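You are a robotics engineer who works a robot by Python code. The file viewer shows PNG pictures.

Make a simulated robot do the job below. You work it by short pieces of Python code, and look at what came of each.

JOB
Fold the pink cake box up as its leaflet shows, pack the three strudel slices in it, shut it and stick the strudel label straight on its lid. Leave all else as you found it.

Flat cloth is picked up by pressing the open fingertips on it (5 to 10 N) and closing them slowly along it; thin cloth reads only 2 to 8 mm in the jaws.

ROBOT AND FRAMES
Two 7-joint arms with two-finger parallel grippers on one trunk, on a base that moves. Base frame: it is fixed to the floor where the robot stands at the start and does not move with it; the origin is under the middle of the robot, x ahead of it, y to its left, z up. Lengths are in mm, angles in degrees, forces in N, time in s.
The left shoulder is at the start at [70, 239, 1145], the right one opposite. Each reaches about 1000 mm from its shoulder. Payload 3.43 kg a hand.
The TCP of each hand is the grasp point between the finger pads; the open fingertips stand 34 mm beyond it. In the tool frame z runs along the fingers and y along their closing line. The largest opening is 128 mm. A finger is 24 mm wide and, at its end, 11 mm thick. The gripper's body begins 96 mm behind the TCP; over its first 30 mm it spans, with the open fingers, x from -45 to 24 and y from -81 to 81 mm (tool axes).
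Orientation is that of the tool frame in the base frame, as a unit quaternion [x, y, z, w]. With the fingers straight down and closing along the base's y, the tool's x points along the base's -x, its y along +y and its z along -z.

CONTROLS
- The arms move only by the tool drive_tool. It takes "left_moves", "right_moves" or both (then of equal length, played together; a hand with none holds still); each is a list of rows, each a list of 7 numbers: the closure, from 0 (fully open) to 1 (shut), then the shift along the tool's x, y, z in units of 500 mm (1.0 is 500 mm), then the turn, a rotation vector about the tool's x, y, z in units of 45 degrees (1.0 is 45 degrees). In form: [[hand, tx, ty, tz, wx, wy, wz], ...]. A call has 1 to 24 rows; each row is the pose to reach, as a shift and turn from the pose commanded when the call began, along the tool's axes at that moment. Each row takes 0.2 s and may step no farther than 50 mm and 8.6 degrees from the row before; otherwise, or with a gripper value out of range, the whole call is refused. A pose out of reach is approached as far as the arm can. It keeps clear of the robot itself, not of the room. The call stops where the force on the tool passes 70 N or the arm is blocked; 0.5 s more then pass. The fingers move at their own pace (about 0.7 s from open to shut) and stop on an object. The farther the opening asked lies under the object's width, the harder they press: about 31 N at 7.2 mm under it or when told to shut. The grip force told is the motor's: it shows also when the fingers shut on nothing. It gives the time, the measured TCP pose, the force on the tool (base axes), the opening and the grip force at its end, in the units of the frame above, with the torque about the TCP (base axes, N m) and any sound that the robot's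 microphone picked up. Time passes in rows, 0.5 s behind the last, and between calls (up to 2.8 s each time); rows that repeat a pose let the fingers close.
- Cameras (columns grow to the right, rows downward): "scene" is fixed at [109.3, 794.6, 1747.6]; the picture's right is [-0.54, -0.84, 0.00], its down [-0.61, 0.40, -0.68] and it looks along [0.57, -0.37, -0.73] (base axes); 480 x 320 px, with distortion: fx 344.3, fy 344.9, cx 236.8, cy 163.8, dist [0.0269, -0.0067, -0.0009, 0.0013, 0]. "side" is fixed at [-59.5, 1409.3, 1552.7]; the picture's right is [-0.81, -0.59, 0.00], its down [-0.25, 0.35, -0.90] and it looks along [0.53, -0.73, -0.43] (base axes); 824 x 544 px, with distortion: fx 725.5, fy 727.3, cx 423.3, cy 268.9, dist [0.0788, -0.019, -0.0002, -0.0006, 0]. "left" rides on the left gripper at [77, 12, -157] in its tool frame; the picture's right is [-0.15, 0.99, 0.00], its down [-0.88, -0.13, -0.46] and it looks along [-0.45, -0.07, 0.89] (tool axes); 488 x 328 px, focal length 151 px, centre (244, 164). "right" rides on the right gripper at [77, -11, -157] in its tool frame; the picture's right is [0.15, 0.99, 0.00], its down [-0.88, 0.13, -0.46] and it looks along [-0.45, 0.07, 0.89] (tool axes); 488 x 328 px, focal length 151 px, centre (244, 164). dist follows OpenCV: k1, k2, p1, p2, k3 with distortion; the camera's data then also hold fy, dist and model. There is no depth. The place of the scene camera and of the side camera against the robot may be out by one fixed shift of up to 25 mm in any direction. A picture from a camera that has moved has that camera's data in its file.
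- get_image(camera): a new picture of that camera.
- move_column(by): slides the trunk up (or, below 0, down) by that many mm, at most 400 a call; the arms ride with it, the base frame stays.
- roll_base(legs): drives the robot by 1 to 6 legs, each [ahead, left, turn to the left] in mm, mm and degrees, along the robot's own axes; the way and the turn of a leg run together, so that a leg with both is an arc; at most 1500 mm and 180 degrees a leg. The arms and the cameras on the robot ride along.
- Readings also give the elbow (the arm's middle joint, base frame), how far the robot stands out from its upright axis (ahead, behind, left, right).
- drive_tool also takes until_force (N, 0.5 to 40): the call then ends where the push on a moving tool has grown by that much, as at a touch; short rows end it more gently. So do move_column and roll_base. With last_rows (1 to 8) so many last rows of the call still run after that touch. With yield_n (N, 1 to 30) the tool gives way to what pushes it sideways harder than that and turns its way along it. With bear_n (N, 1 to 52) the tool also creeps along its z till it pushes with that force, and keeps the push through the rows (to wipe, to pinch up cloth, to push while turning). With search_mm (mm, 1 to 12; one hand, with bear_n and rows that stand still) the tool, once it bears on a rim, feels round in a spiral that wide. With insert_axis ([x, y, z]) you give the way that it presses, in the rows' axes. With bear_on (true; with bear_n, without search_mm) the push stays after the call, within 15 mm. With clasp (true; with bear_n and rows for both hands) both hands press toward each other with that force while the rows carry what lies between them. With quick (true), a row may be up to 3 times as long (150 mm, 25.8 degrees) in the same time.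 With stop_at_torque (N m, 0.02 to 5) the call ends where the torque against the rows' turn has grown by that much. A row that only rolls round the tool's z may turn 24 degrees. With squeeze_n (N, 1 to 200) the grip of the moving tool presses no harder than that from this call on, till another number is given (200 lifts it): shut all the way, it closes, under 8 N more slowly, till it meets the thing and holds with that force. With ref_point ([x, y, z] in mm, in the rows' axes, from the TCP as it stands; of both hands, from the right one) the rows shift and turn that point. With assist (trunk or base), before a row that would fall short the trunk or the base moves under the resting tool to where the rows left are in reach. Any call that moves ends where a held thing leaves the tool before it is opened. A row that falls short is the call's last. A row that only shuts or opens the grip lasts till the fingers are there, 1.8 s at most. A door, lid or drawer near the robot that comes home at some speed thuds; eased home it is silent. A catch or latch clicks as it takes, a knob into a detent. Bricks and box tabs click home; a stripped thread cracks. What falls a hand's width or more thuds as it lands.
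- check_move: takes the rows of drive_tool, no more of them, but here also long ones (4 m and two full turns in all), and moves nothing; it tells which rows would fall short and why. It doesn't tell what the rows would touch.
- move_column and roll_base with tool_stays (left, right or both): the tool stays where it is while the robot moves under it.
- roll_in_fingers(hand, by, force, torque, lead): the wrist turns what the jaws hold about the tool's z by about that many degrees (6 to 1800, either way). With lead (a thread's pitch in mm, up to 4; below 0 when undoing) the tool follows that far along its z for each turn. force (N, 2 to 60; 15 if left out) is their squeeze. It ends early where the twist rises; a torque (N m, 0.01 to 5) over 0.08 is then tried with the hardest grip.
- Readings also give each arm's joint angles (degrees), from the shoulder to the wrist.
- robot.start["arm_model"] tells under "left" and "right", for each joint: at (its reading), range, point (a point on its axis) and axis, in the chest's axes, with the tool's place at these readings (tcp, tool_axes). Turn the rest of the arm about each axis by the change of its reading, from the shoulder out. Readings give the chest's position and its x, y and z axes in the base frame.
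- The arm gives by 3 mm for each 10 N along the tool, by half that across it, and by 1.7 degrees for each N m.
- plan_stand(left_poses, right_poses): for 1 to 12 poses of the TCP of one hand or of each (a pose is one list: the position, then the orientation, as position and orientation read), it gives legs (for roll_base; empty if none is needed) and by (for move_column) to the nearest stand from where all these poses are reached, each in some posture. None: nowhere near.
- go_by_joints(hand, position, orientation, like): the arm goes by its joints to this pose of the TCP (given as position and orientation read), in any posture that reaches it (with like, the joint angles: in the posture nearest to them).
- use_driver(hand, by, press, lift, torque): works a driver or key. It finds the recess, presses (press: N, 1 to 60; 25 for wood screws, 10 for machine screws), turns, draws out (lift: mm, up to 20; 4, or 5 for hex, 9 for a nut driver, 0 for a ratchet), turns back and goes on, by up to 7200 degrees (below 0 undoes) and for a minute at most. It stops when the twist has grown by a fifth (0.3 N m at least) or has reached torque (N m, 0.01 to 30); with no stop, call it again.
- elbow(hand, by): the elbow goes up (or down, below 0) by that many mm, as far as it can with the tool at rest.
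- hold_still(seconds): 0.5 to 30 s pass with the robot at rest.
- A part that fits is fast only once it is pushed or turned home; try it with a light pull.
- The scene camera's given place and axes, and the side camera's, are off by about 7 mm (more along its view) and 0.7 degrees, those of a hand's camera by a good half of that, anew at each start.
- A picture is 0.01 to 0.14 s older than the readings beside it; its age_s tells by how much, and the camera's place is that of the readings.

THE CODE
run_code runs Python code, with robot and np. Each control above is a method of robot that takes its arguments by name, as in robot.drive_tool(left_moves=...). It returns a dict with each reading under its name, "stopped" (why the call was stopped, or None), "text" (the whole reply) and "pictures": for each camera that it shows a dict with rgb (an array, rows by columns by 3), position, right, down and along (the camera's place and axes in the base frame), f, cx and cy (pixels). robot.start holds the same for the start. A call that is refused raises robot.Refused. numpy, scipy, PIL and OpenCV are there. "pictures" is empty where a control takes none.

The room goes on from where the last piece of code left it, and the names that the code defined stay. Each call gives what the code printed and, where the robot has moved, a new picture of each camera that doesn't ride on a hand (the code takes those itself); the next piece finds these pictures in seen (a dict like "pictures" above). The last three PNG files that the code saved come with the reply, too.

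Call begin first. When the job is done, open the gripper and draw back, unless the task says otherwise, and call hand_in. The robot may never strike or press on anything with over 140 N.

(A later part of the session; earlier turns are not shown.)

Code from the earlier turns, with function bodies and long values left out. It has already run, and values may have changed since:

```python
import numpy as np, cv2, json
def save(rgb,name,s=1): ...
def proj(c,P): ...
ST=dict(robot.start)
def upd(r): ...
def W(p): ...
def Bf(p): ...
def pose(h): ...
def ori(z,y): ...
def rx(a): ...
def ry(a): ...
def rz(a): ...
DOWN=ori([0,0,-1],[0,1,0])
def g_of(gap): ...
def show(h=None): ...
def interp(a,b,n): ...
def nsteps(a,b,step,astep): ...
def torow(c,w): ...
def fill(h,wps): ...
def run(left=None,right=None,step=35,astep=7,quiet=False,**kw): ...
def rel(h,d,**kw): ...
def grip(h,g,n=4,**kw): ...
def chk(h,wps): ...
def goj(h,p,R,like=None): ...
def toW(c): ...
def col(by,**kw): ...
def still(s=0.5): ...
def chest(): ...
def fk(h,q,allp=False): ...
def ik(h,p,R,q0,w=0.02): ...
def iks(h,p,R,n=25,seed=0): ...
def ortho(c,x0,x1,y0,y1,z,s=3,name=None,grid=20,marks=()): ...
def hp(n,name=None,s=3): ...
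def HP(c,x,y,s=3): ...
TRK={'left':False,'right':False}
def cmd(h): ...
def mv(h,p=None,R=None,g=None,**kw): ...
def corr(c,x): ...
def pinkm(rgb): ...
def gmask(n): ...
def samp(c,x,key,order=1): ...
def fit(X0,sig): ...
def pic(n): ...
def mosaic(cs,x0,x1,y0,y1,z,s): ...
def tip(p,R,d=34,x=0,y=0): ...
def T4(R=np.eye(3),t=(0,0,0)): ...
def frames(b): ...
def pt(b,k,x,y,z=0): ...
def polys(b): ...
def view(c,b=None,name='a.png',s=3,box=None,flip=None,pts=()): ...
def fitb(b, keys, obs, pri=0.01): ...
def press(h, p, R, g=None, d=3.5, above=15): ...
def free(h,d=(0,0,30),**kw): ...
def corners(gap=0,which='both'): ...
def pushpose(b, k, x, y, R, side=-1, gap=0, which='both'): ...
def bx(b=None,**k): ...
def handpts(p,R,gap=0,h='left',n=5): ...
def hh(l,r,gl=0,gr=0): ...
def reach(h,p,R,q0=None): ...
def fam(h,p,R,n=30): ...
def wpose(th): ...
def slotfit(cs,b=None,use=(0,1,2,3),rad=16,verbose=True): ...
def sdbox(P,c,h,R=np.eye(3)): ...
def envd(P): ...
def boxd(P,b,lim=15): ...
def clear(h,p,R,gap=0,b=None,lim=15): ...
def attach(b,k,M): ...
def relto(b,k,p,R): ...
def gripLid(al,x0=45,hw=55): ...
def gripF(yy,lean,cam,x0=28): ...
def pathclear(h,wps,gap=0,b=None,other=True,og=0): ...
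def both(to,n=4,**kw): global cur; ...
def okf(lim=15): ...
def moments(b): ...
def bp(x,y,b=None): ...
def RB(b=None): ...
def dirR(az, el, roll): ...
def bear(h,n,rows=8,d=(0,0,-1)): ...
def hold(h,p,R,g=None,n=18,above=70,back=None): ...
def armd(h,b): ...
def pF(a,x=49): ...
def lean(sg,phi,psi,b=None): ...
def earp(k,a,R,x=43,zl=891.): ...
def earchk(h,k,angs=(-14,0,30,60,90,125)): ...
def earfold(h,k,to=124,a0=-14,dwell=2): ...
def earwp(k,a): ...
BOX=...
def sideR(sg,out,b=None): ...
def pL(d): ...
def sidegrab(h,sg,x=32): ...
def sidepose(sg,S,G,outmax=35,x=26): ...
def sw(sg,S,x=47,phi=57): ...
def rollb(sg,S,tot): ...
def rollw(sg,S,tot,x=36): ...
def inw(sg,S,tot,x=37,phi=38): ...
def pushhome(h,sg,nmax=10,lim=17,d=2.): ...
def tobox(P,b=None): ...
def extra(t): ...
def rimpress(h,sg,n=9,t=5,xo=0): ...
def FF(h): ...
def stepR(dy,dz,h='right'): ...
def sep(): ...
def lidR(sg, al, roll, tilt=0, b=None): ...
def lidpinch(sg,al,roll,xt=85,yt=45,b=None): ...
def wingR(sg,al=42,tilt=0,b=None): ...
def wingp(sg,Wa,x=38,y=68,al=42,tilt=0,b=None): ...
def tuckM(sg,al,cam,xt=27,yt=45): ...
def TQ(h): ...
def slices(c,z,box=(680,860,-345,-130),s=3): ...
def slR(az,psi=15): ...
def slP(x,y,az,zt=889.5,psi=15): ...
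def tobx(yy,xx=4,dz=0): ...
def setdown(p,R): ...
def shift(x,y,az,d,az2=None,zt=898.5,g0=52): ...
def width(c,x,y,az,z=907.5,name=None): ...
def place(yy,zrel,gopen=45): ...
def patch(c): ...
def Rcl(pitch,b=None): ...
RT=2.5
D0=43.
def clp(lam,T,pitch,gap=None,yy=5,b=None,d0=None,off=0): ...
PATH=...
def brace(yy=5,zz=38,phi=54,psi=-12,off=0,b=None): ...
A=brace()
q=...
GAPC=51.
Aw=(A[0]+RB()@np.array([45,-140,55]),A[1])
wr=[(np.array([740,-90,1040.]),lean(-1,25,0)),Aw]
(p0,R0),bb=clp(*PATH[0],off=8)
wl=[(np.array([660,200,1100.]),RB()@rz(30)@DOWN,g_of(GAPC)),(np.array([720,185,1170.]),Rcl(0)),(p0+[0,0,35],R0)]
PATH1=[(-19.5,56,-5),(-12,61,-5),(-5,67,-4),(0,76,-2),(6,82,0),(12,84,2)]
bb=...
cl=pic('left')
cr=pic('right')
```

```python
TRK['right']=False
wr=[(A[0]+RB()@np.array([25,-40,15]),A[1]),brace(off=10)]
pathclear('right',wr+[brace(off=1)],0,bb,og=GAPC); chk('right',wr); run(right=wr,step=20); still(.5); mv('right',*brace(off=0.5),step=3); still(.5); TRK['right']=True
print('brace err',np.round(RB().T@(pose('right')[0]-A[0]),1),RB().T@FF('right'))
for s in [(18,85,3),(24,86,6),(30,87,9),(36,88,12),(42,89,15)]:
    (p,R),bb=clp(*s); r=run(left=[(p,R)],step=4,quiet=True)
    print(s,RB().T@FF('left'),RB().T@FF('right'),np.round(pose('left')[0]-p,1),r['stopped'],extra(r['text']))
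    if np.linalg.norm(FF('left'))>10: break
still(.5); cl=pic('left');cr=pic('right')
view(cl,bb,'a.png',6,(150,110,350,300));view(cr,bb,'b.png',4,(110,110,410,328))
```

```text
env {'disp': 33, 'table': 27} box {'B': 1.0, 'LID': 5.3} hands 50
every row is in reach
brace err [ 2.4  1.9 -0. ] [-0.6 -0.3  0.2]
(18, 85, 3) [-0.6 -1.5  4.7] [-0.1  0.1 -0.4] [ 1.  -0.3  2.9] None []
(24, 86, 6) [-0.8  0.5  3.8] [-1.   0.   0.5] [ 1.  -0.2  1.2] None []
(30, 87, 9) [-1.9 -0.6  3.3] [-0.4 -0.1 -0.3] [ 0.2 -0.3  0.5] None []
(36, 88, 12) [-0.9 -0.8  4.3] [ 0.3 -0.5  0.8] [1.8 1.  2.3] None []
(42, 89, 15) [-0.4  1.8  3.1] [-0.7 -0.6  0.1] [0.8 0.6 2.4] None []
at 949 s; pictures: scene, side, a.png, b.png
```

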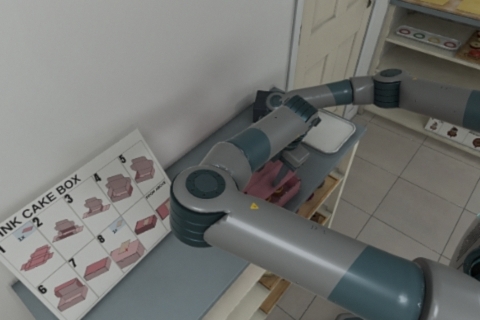

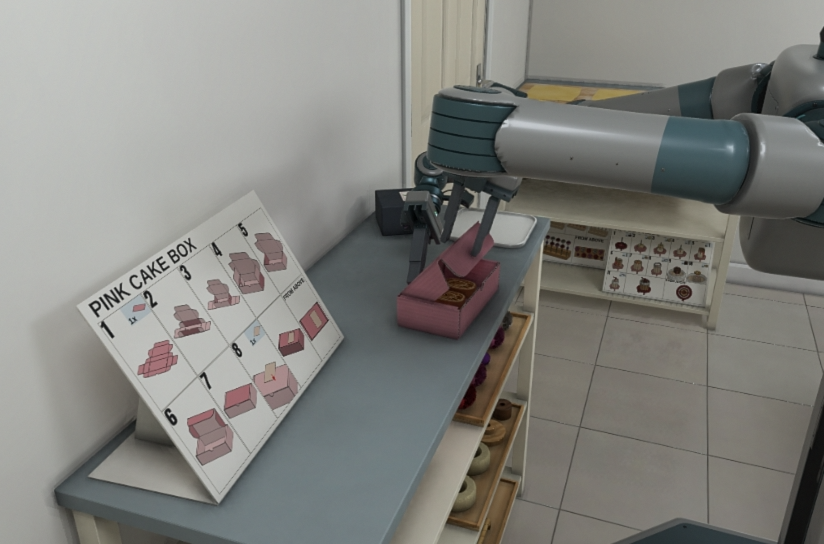

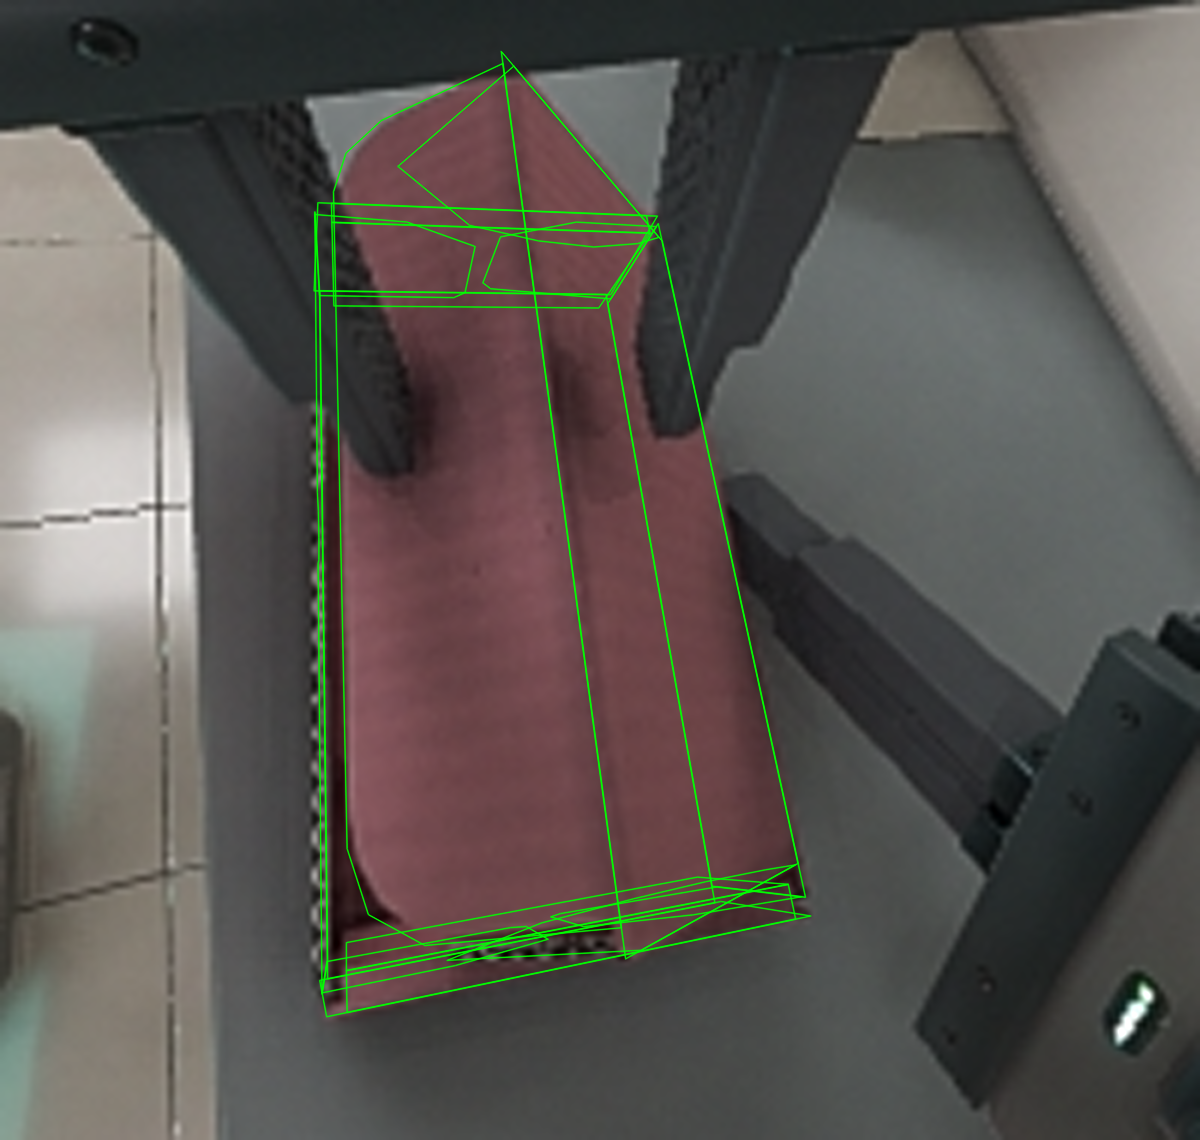

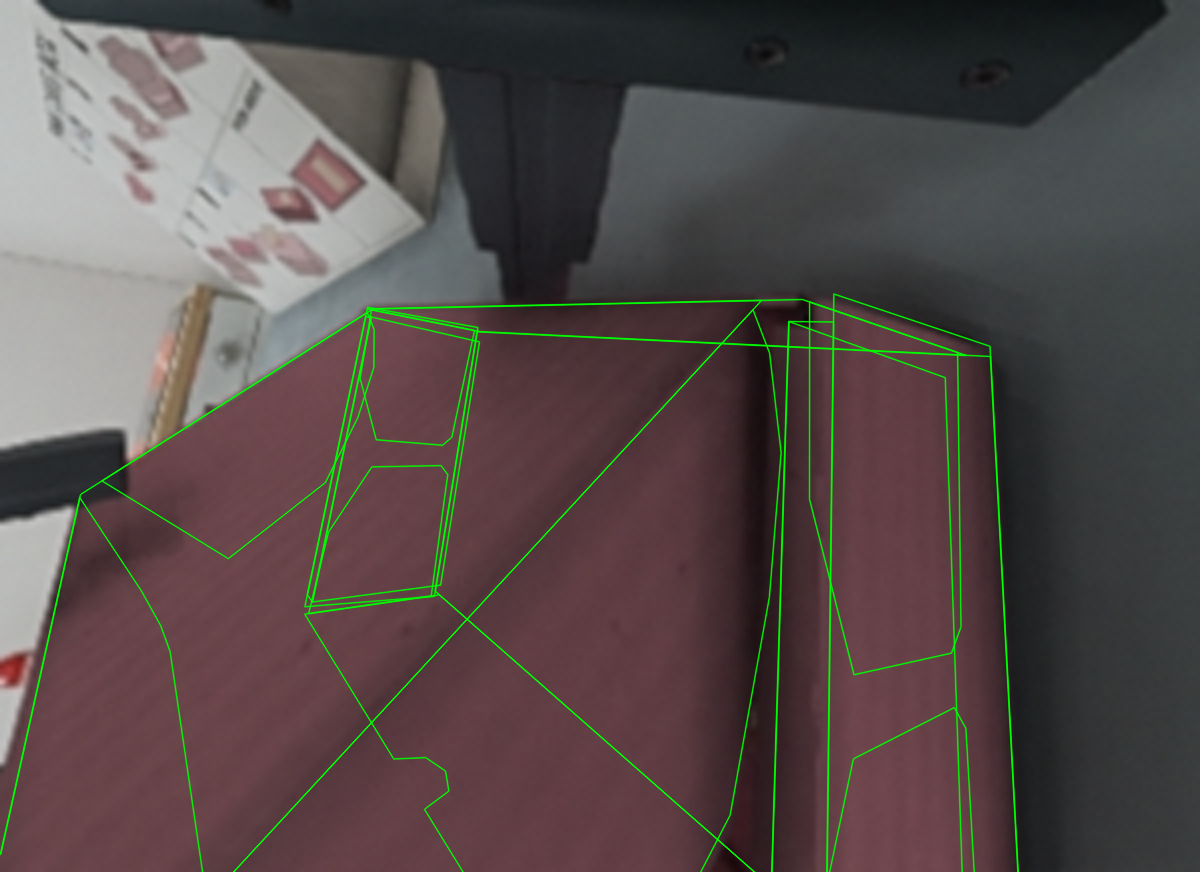

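```python
mv('right',cmd('right')[0]-RB()[:,0]*2.5,step=1.5); print(RB().T@FF('right'),np.round(RB().T@(pose('right')[0]-A[0]),1))
def closeto(seq):
    global bb
    for s in seq:
        (p,R),bb=clp(*s); r=run(left=[(p,R)],step=3,quiet=True)
        print(s,RB().T@FF('left'),RB().T@FF('right'),np.round(pose('left')[0]-p,1),r['stopped'],extra(r['text']))
        if np.linalg.norm(FF('left'))>10: break
closeto([(47,92,18),(51,96,21),(55,100,23)])
cl=pic('left');cs=pic('side')
view(cl,bb,'a.png',6,(150,110,350,300));view(cl,None,'b.png',6,(150,110,350,300));view(cs,None,'c.png',8,(385,220,525,345))
```

```text
[ 2.4 -0.1 -0.5] [-0.5  1.9 -0.8]
(47, 92, 18) [-2.6  0.8  3.1] [ 3.3 -0.3  0.2] [-0.6  0.  -0. ] None []
(51, 96, 21) [-3.1  0.8  3.5] [2.3 0.4 0.4] [-0.1 -1.1  0.1] None []
(55, 100, 23) [-3.5  0.4  2.9] [ 2.4 -0.3 -0.3] [-0.3 -0.2  0.2] None []
at 954 s; pictures: scene, side, a.png, b.png, c.png
```

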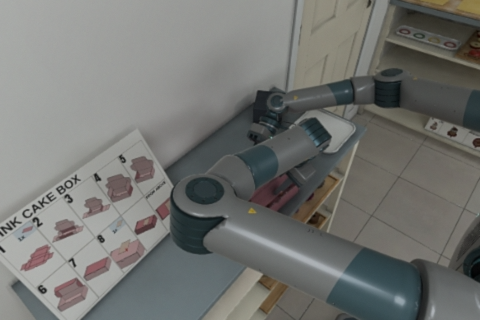

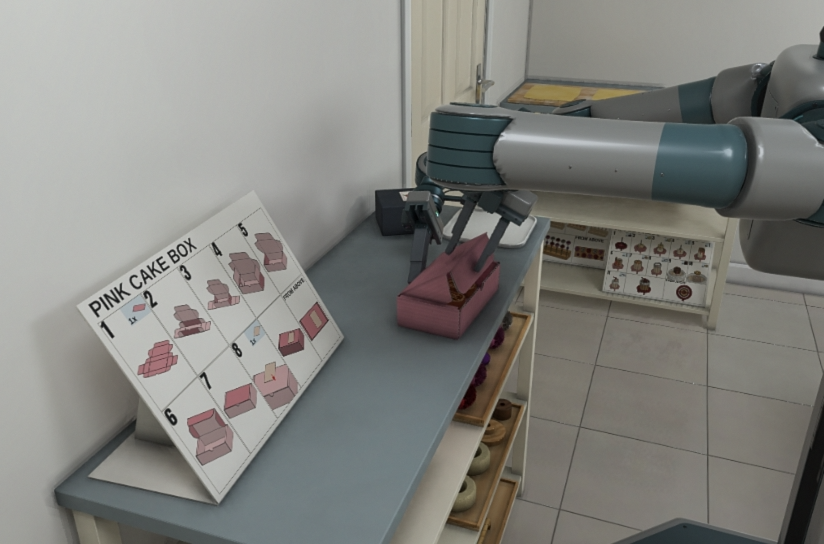

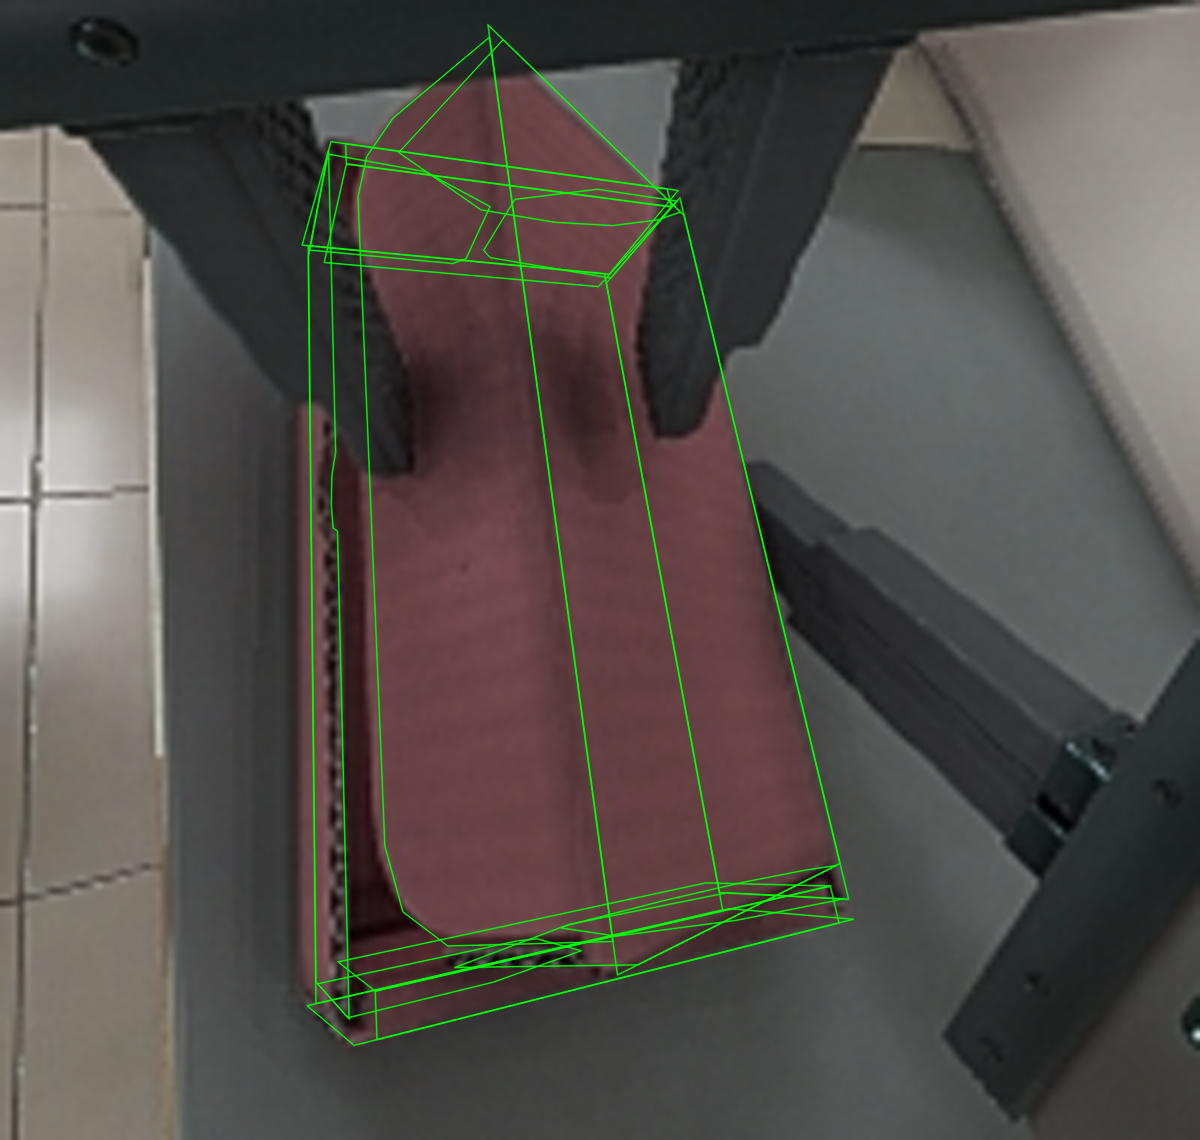

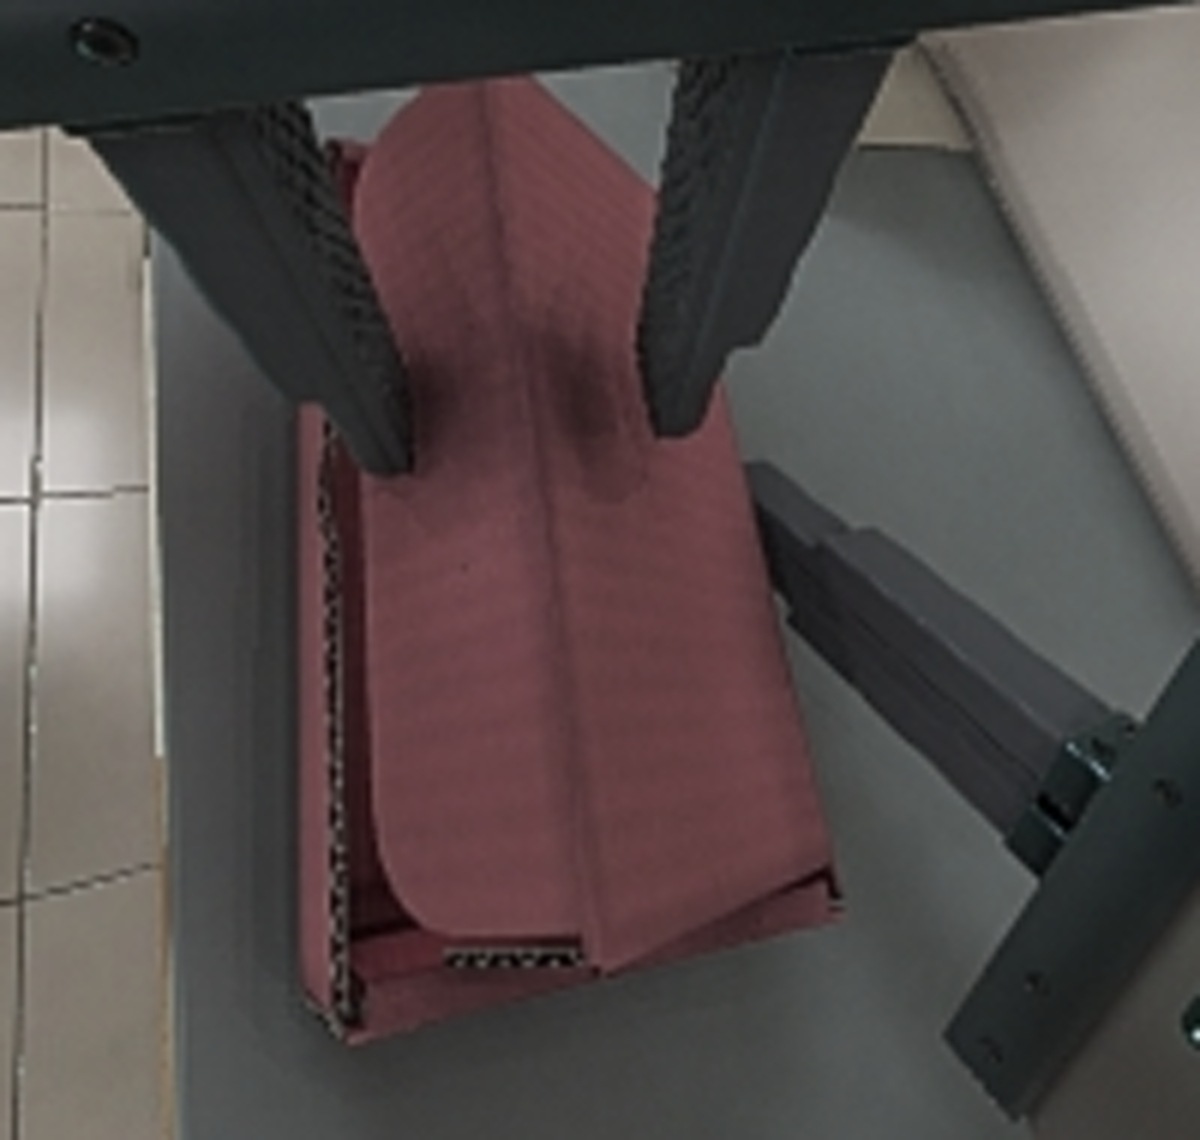

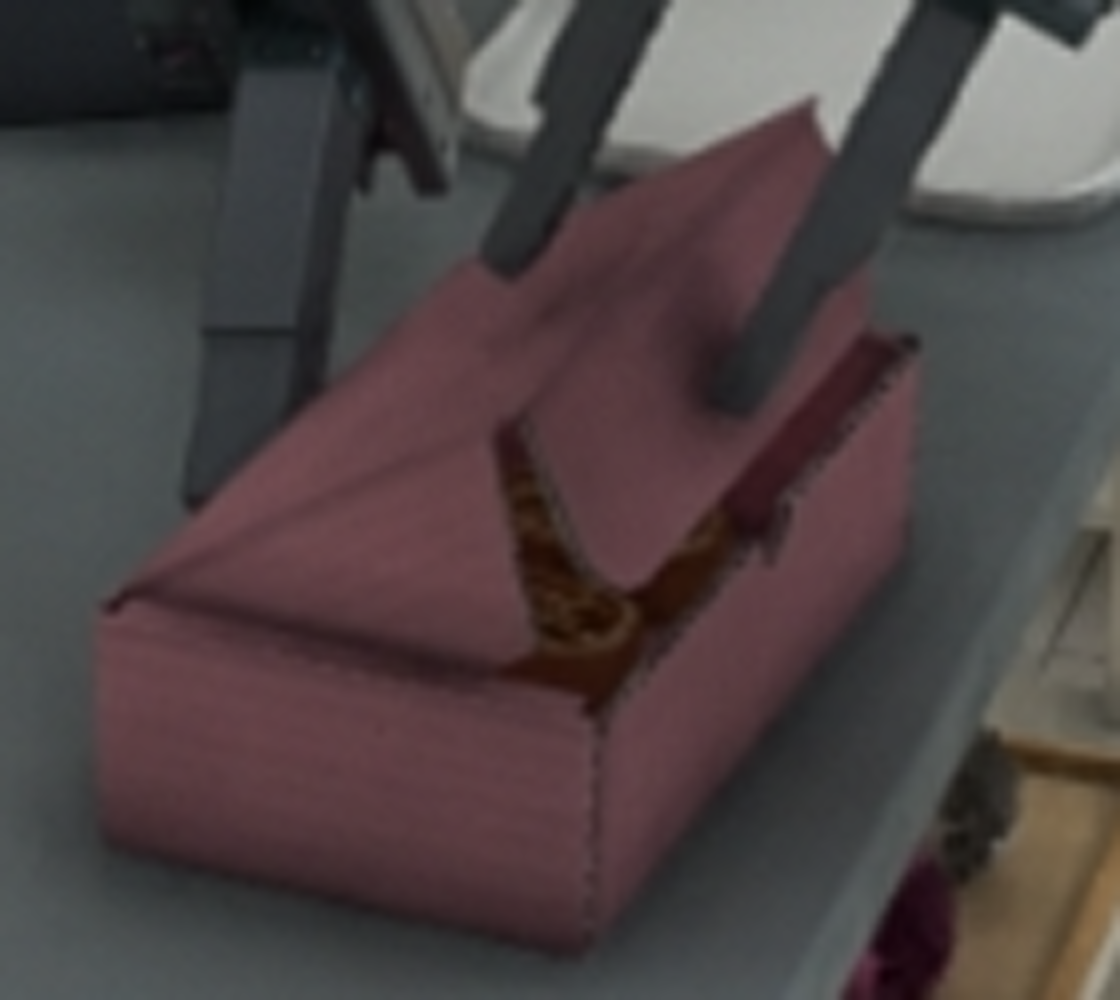

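```python
closeto([(58,102,24.5),(60.5,102.5,26)])
cl=pic('left'); a=view(cl,None,None,6,(185,130,265,300))
closeto([(63,102.5,27),(66,102.5,28)])
cl=pic('left');cs=pic('side'); b_=view(cl,None,None,6,(185,130,265,300)); save(np.hstack([a,b_]),'a.png')
view(cl,bb,'b.png',6,(150,110,350,300));view(cs,None,'c.png',8,(385,220,525,345))
```

```text
(58, 102, 24.5) [-2.7 -2.1  2.8] [ 3.2  0.9 -0.1] [-0.4 -0.5  0.6] None []
(60.5, 102.5, 26) [-2.2  0.5  1.9] [2.8 0.3 0.4] [ 0.2 -0.2 -0.3] None []
(63, 102.5, 27) [-2.2  0.6  3.5] [ 1.9 -0.  -0.4] [ 0.1 -0.6  2.7] None []
(66, 102.5, 28) [-2.5 -0.7  1.7] [ 2.7 -0.2  0. ] [-0.6  0.2 -0.9] None []
at 958 s; pictures: scene, side, a.png, b.png, c.png
```

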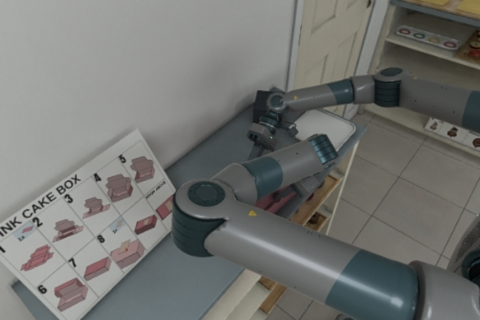

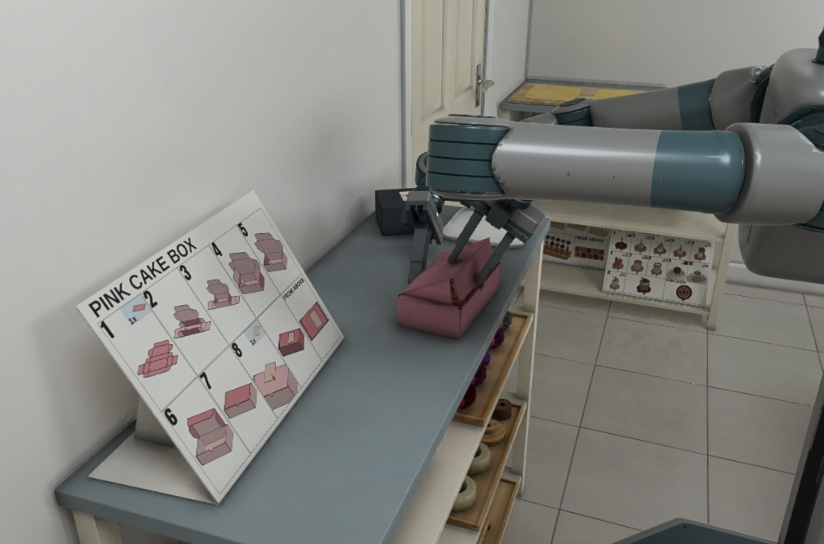

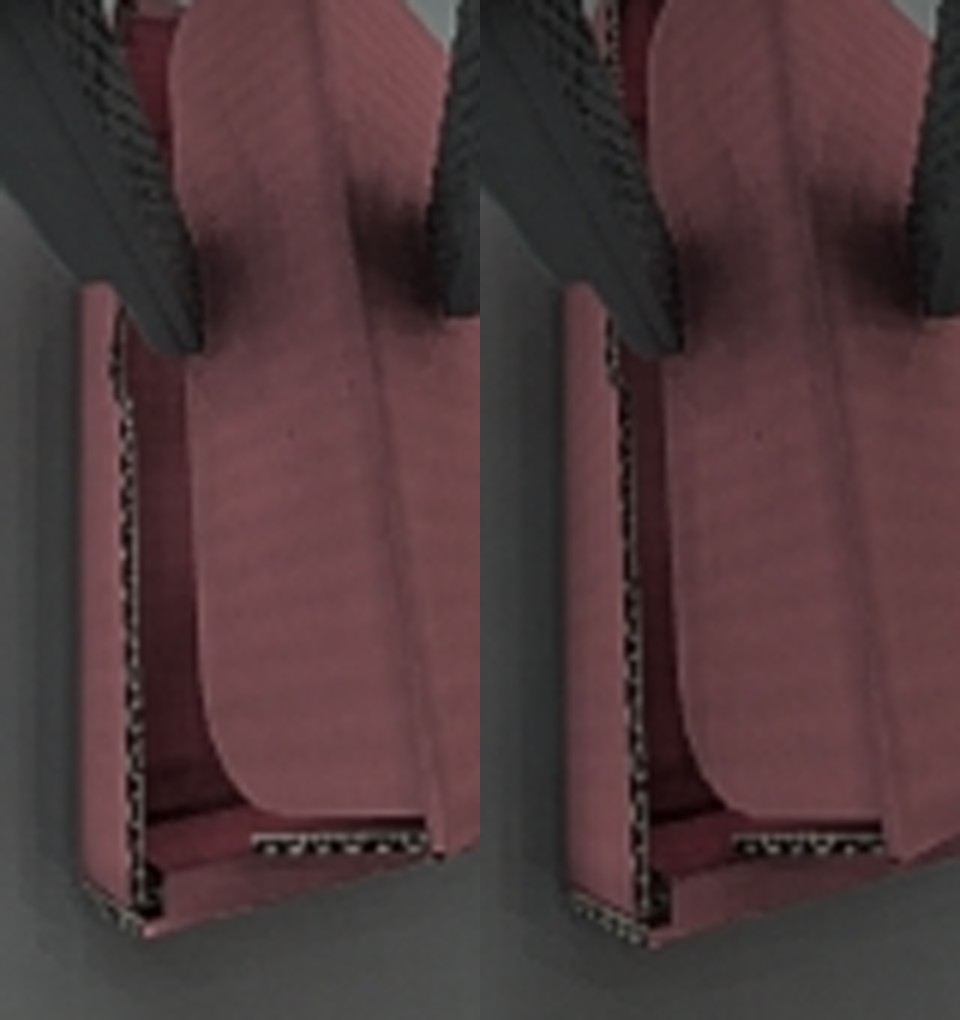

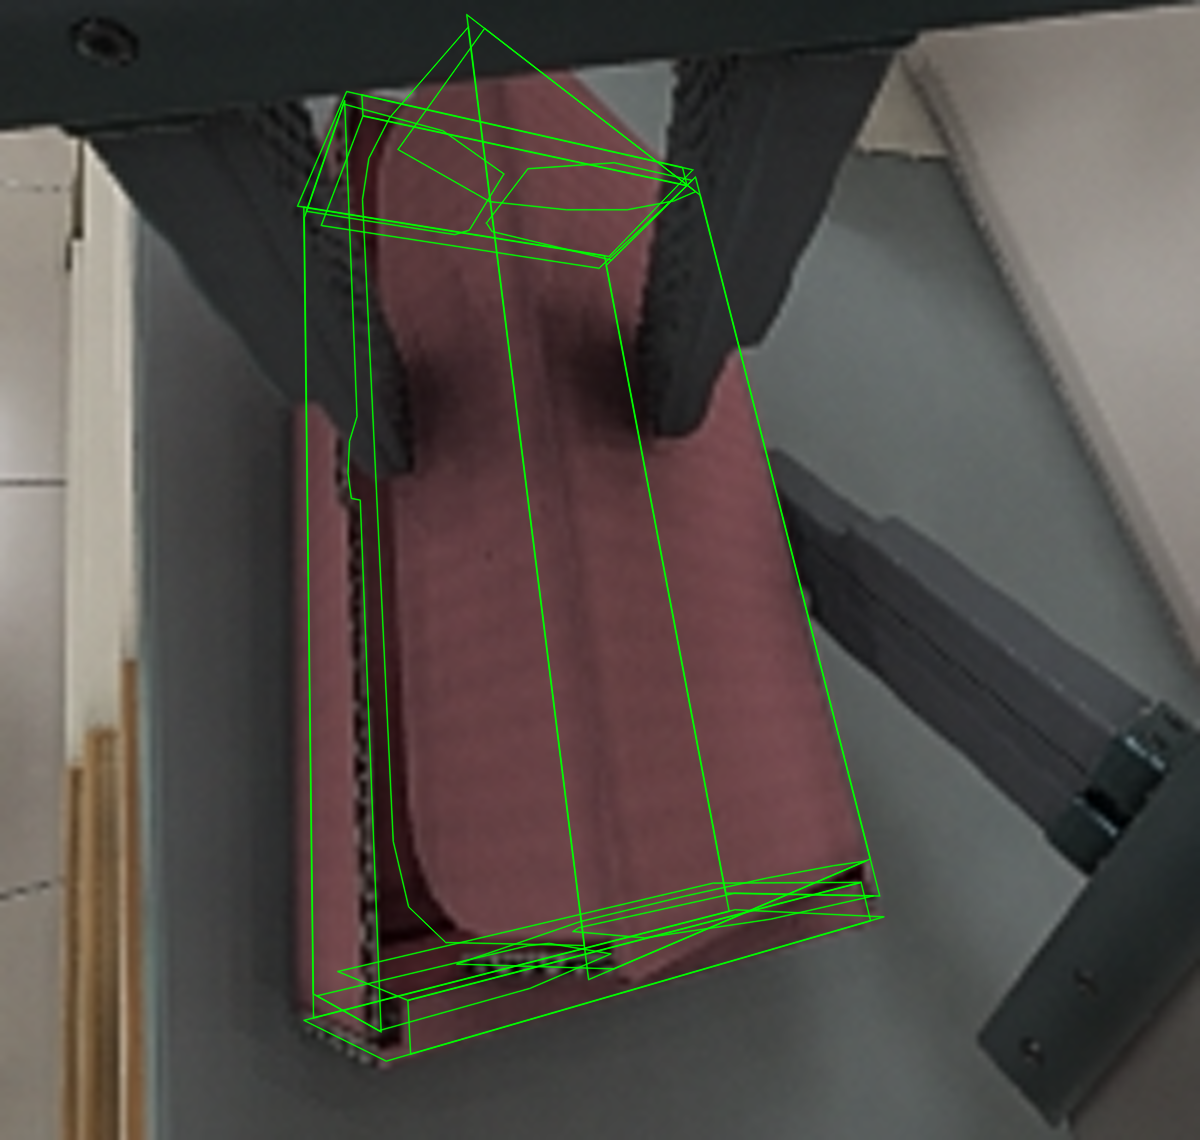

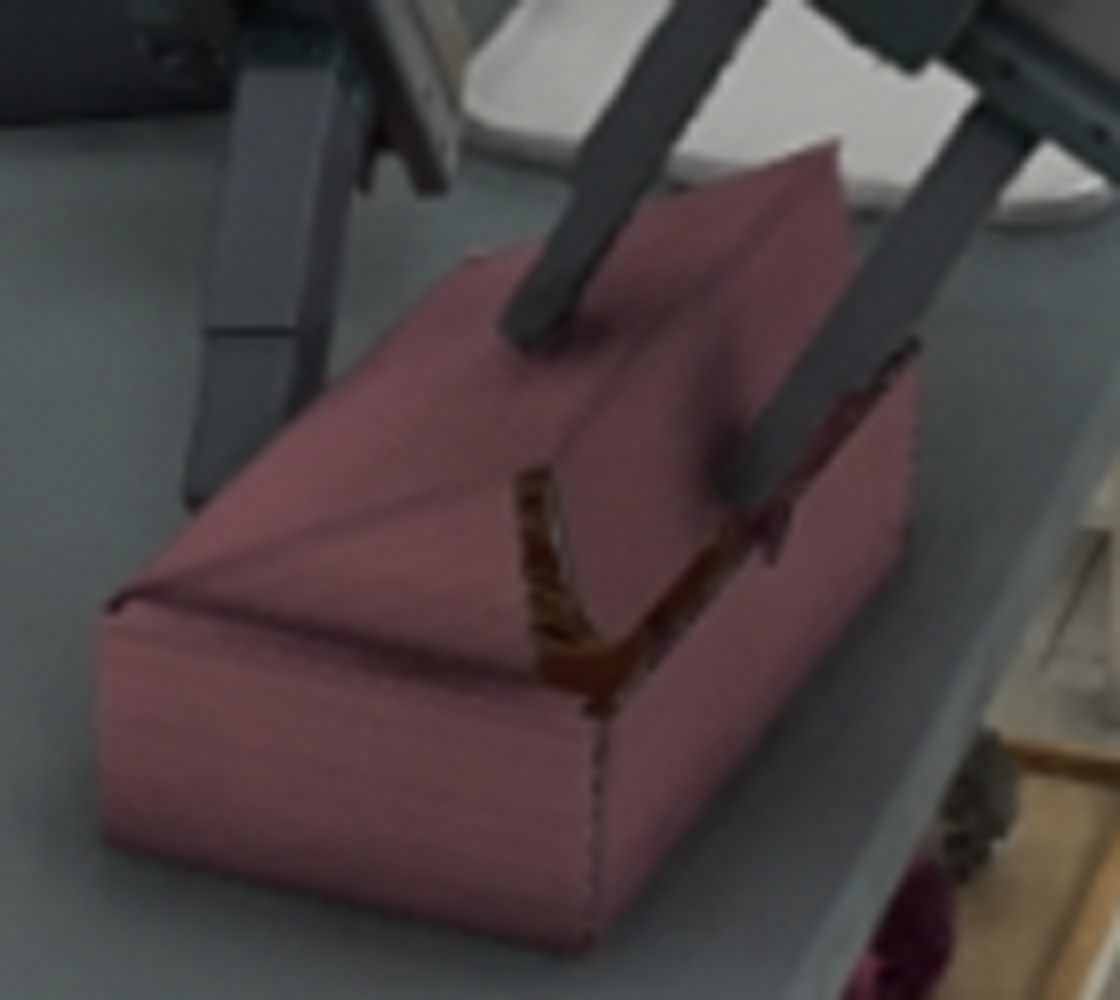

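```python
view(cl,None,None,6,(150,110,350,300)); B1=cl['back']
obs=[(B1(622,981),'LID',114.5,-97.7,-1),(B1(462,961),'WR',50,91),(B1(606,966),'WR',0,108),(B1(376,1028),'F',59,105.3),(B1(345,97),'F',59,-105.3),(B1(868,858),'LID',0,-97.7,-1),(B1(380,1062),'SR',58,-60.7),(B1(612,931),'T',0,-93.5,-1)]
b=fitb(bx(bb,LID=61),['x','y','yaw','LID','F','B'],obs,pri=0.15)
for Tt in (102,106,110):
    b2=bx(b,T=Tt); uv=proj(cl,[pt(b2,'T',54.5,-60,-1.35),pt(b2,'T',54.5,-20,-1.35)]); print(Tt,(np.array([487,327])-uv-[150,110]+.5)*6,tobox(pt(b2,'T',54.5,0,-1.35),b2))
p,R=pose('left'); 
for nm,yy in (('front',GAPC/2),('back',-GAPC/2)):
    Q=p+R@np.array([0,yy,34]); b2=bx(b,T=106); print(nm,tobox(Q,b),'lid',(np.linalg.inv(frames(b2)['LID'])@np.r_[Q,1])[:3],'tuck',(np.linalg.inv(frames(b2)['T'])@np.r_[Q,1])[:3])
view(cl,bx(b,T=106),'b.png',6,(150,110,350,300));
```

```text
{'x': 713.4, 'y': 169.8, 'yaw': -4.9, 'LID': 64.7, 'F': 87.3, 'B': 88.9} res [ 1.4  1.1  0.7 -0.3 -4.2  0.3 -0.   0.1  0.1 -0.2 -0.4  0.   0.1  0.8
  2.3 -1.8]
102 [[383.3 741.7]
 [375.  542.9]] [-57.7  -0.   57.8]
106 [[399.6 740.2]
 [389.9 543.9]] [-54.   -0.   56.9]
110 [[416.2 738.5]
 [405.1 544.6]] [-50.2  -0.   56.3]
front [-52.1   4.4  70.8] lid [105.3   4.4  39.5] tuck [40.5  4.4 -2. ]
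back [-7.2  4.7 94.8] lid [75.6  4.7 -2. ] tuck [ 8.8  4.7 37.9]
at 958 s; pictures: b.png
```

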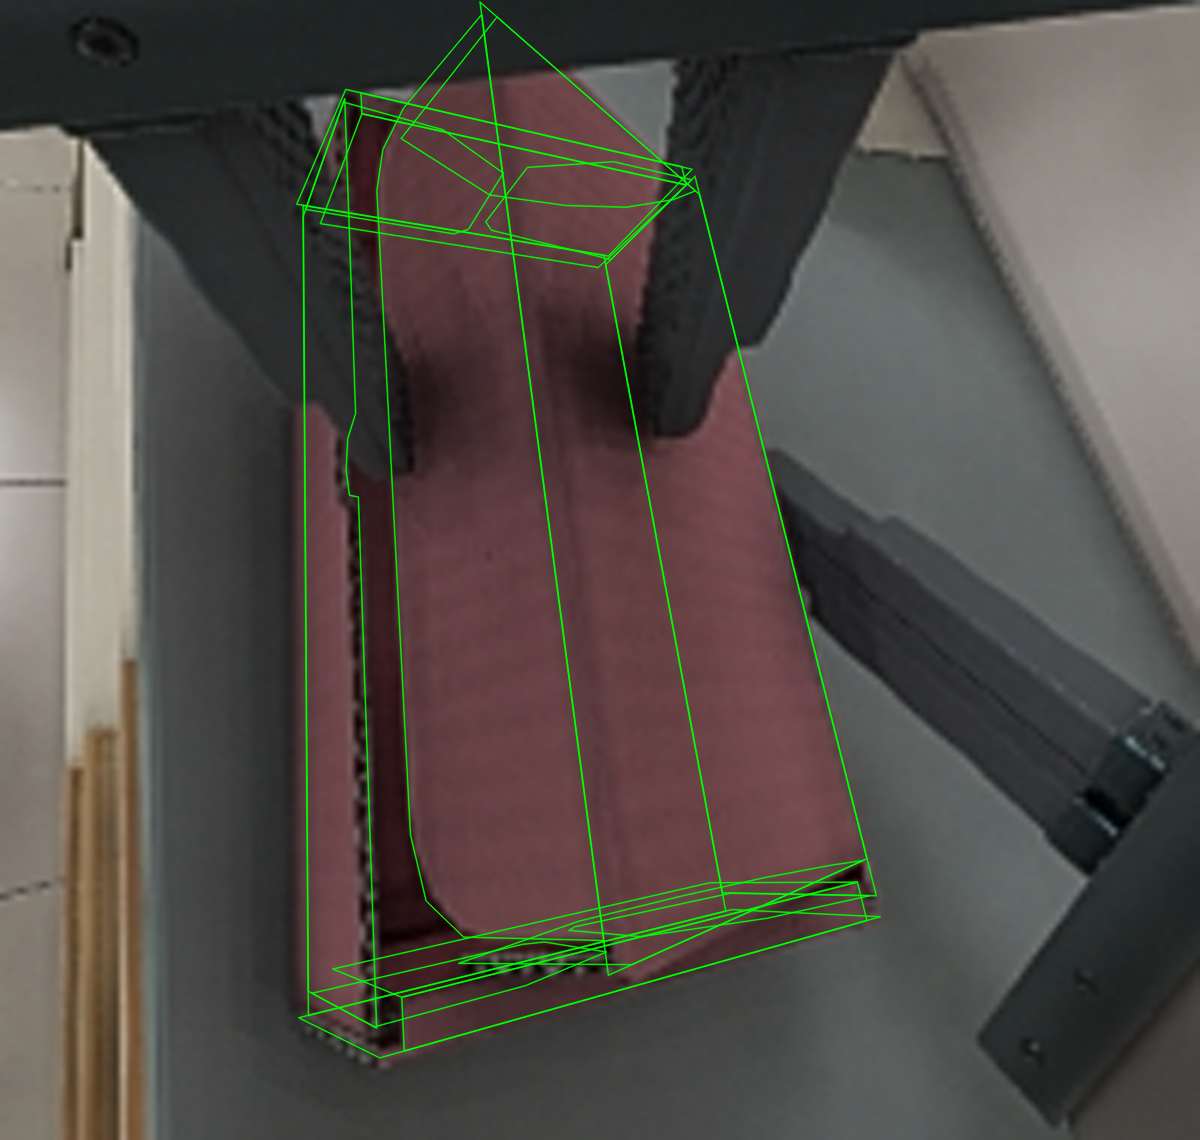

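```python
BOX.update(x=713.4,y=169.8,yaw=-4.9,F=87.3,B=88.9)
def lidp(lam,pitch,x=76,z=-1.6,yy=5,T=100):
    b=bx(T=T); b['LID']=lam+90-b['B']; R=Rcl(pitch,b); return (pt(b,'LID',x,yy,z)-R@np.array([0,-GAPC/2,34]),R),b
SEQ=[(63.6,28),(66,27),(68,24),(70,20),(73,14),(77,7),(82,0),(87,-4),(90,-5)]
for lam,pi in SEQ:
    (p,R),b=lidp(lam,pi); Q=p+R@np.array([0,GAPC/2,34]); Qo=p+R@np.array([0,GAPC/2+11,34]); L=(np.linalg.inv(frames(b)['LID'])@np.r_[Q,1])[:3]
    Tf=np.degrees(np.arctan2(L[2],L[0]-114.5))-np.degrees(2/np.hypot(L[2],L[0]-114.5))
    print(lam,pi,np.round(p),'front in',np.round(tobox(Q)[[0,2]],1),'out',np.round(tobox(Qo)[[0,2]],1),'T by finger',round(Tf),'tip',np.round(tobox(pt(bx(b,T=min(106,max(Tf,95))),'T',54.5,0,-1.35))[[0,2]],1),hh((p,R),pose('right'),GAPC,0))
print(pose('left')[0],cmd('left')[0])
```

```text
63.6 28 [668. 179. 994.] front in [-52.7  70.8] out [-62.4  65.6] T by finger 100 tip [-59.8  58.6] 72.6
66 27 [667. 179. 992.] front in [-54.5  68.7] out [-64.3  63.7] T by finger 97 tip [-62.5  54.5] 72.7
68 24 [667. 179. 991.] front in [-56.7  68.7] out [-66.8  64.2] T by finger 92 tip [-63.6  50.7] 72.6
70 20 [667. 179. 992.] front in [-59.1  69.5] out [-69.4  65.8] T by finger 85 tip [-63.3  46.4] 72.4
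73 14 [669. 179. 991.] front in [-62.   70.9] out [-72.6  68.2] T by finger 74 tip [-62.4  39.9] 72.3
77 7 [671. 178. 990.] front in [-64.6  71.9] out [-75.5  70.6] T by finger 53 tip [-60.7  31.5] 69.8
82 0 [673. 178. 987.] front in [-66.3  71.7] out [-77.3  71.7] T by finger 16 tip [-57.8  21.1] 53.4
87 -4 [675. 178. 982.] front in [-66.9  68.6] out [-77.9  69.4] T by finger -20 tip [-54.  11.] 44.1
90 -5 [675. 178. 978.] front in [-67.1  65.5] out [-78.   66.5] T by finger -35 tip [-51.4   5.1] 41.6
[668.2 178.2 994.1] [668.8 178.  995. ]
at 958 s; pictures: none, as the robot has not moved
```

```python
def pressto(seq):
    global bb
    for s in seq:
        (p,R),bb=lidp(*s); r=run(left=[(p,R)],step=3,astep=3,quiet=True)
        print(s,RB().T@FF('left'),RB().T@FF('right'),np.round(pose('left')[0]-p,1),r['stopped'],extra(r['text']))
        if np.linalg.norm(FF('left'))>12: break
pressto([(66,28),(68,25.5),(70,22),(73,15),(77,8)])
cl=pic('left');cs=pic('side')
view(cl,None,'b.png',6,(150,110,350,300));view(cs,None,'c.png',8,(385,220,525,345))
```

```text
(66, 28) [-1.8 -0.2  2.3] [ 2.5 -0.4 -0.1] [1.1 0.7 3.7] None []
(68, 25.5) [-1.7 -1.4  2.4] [ 1.1 -0.  -0.6] [1.1 0.  1. ] None []
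(70, 22) [0.5 0.7 3.4] [ 1.5 -0.9  0.1] [0.9 0.2 2.1] None []
(73, 15) [0.1 0.3 4.5] [-0.  -0.5 -0.2] [ 1.  -0.1  1.8] None []
(77, 8) [0.  0.1 3.7] [0.1 0.1 0.5] [ 0.3 -0.4  1.9] None []
at 962 s; pictures: scene, side, b.png, c.png
```

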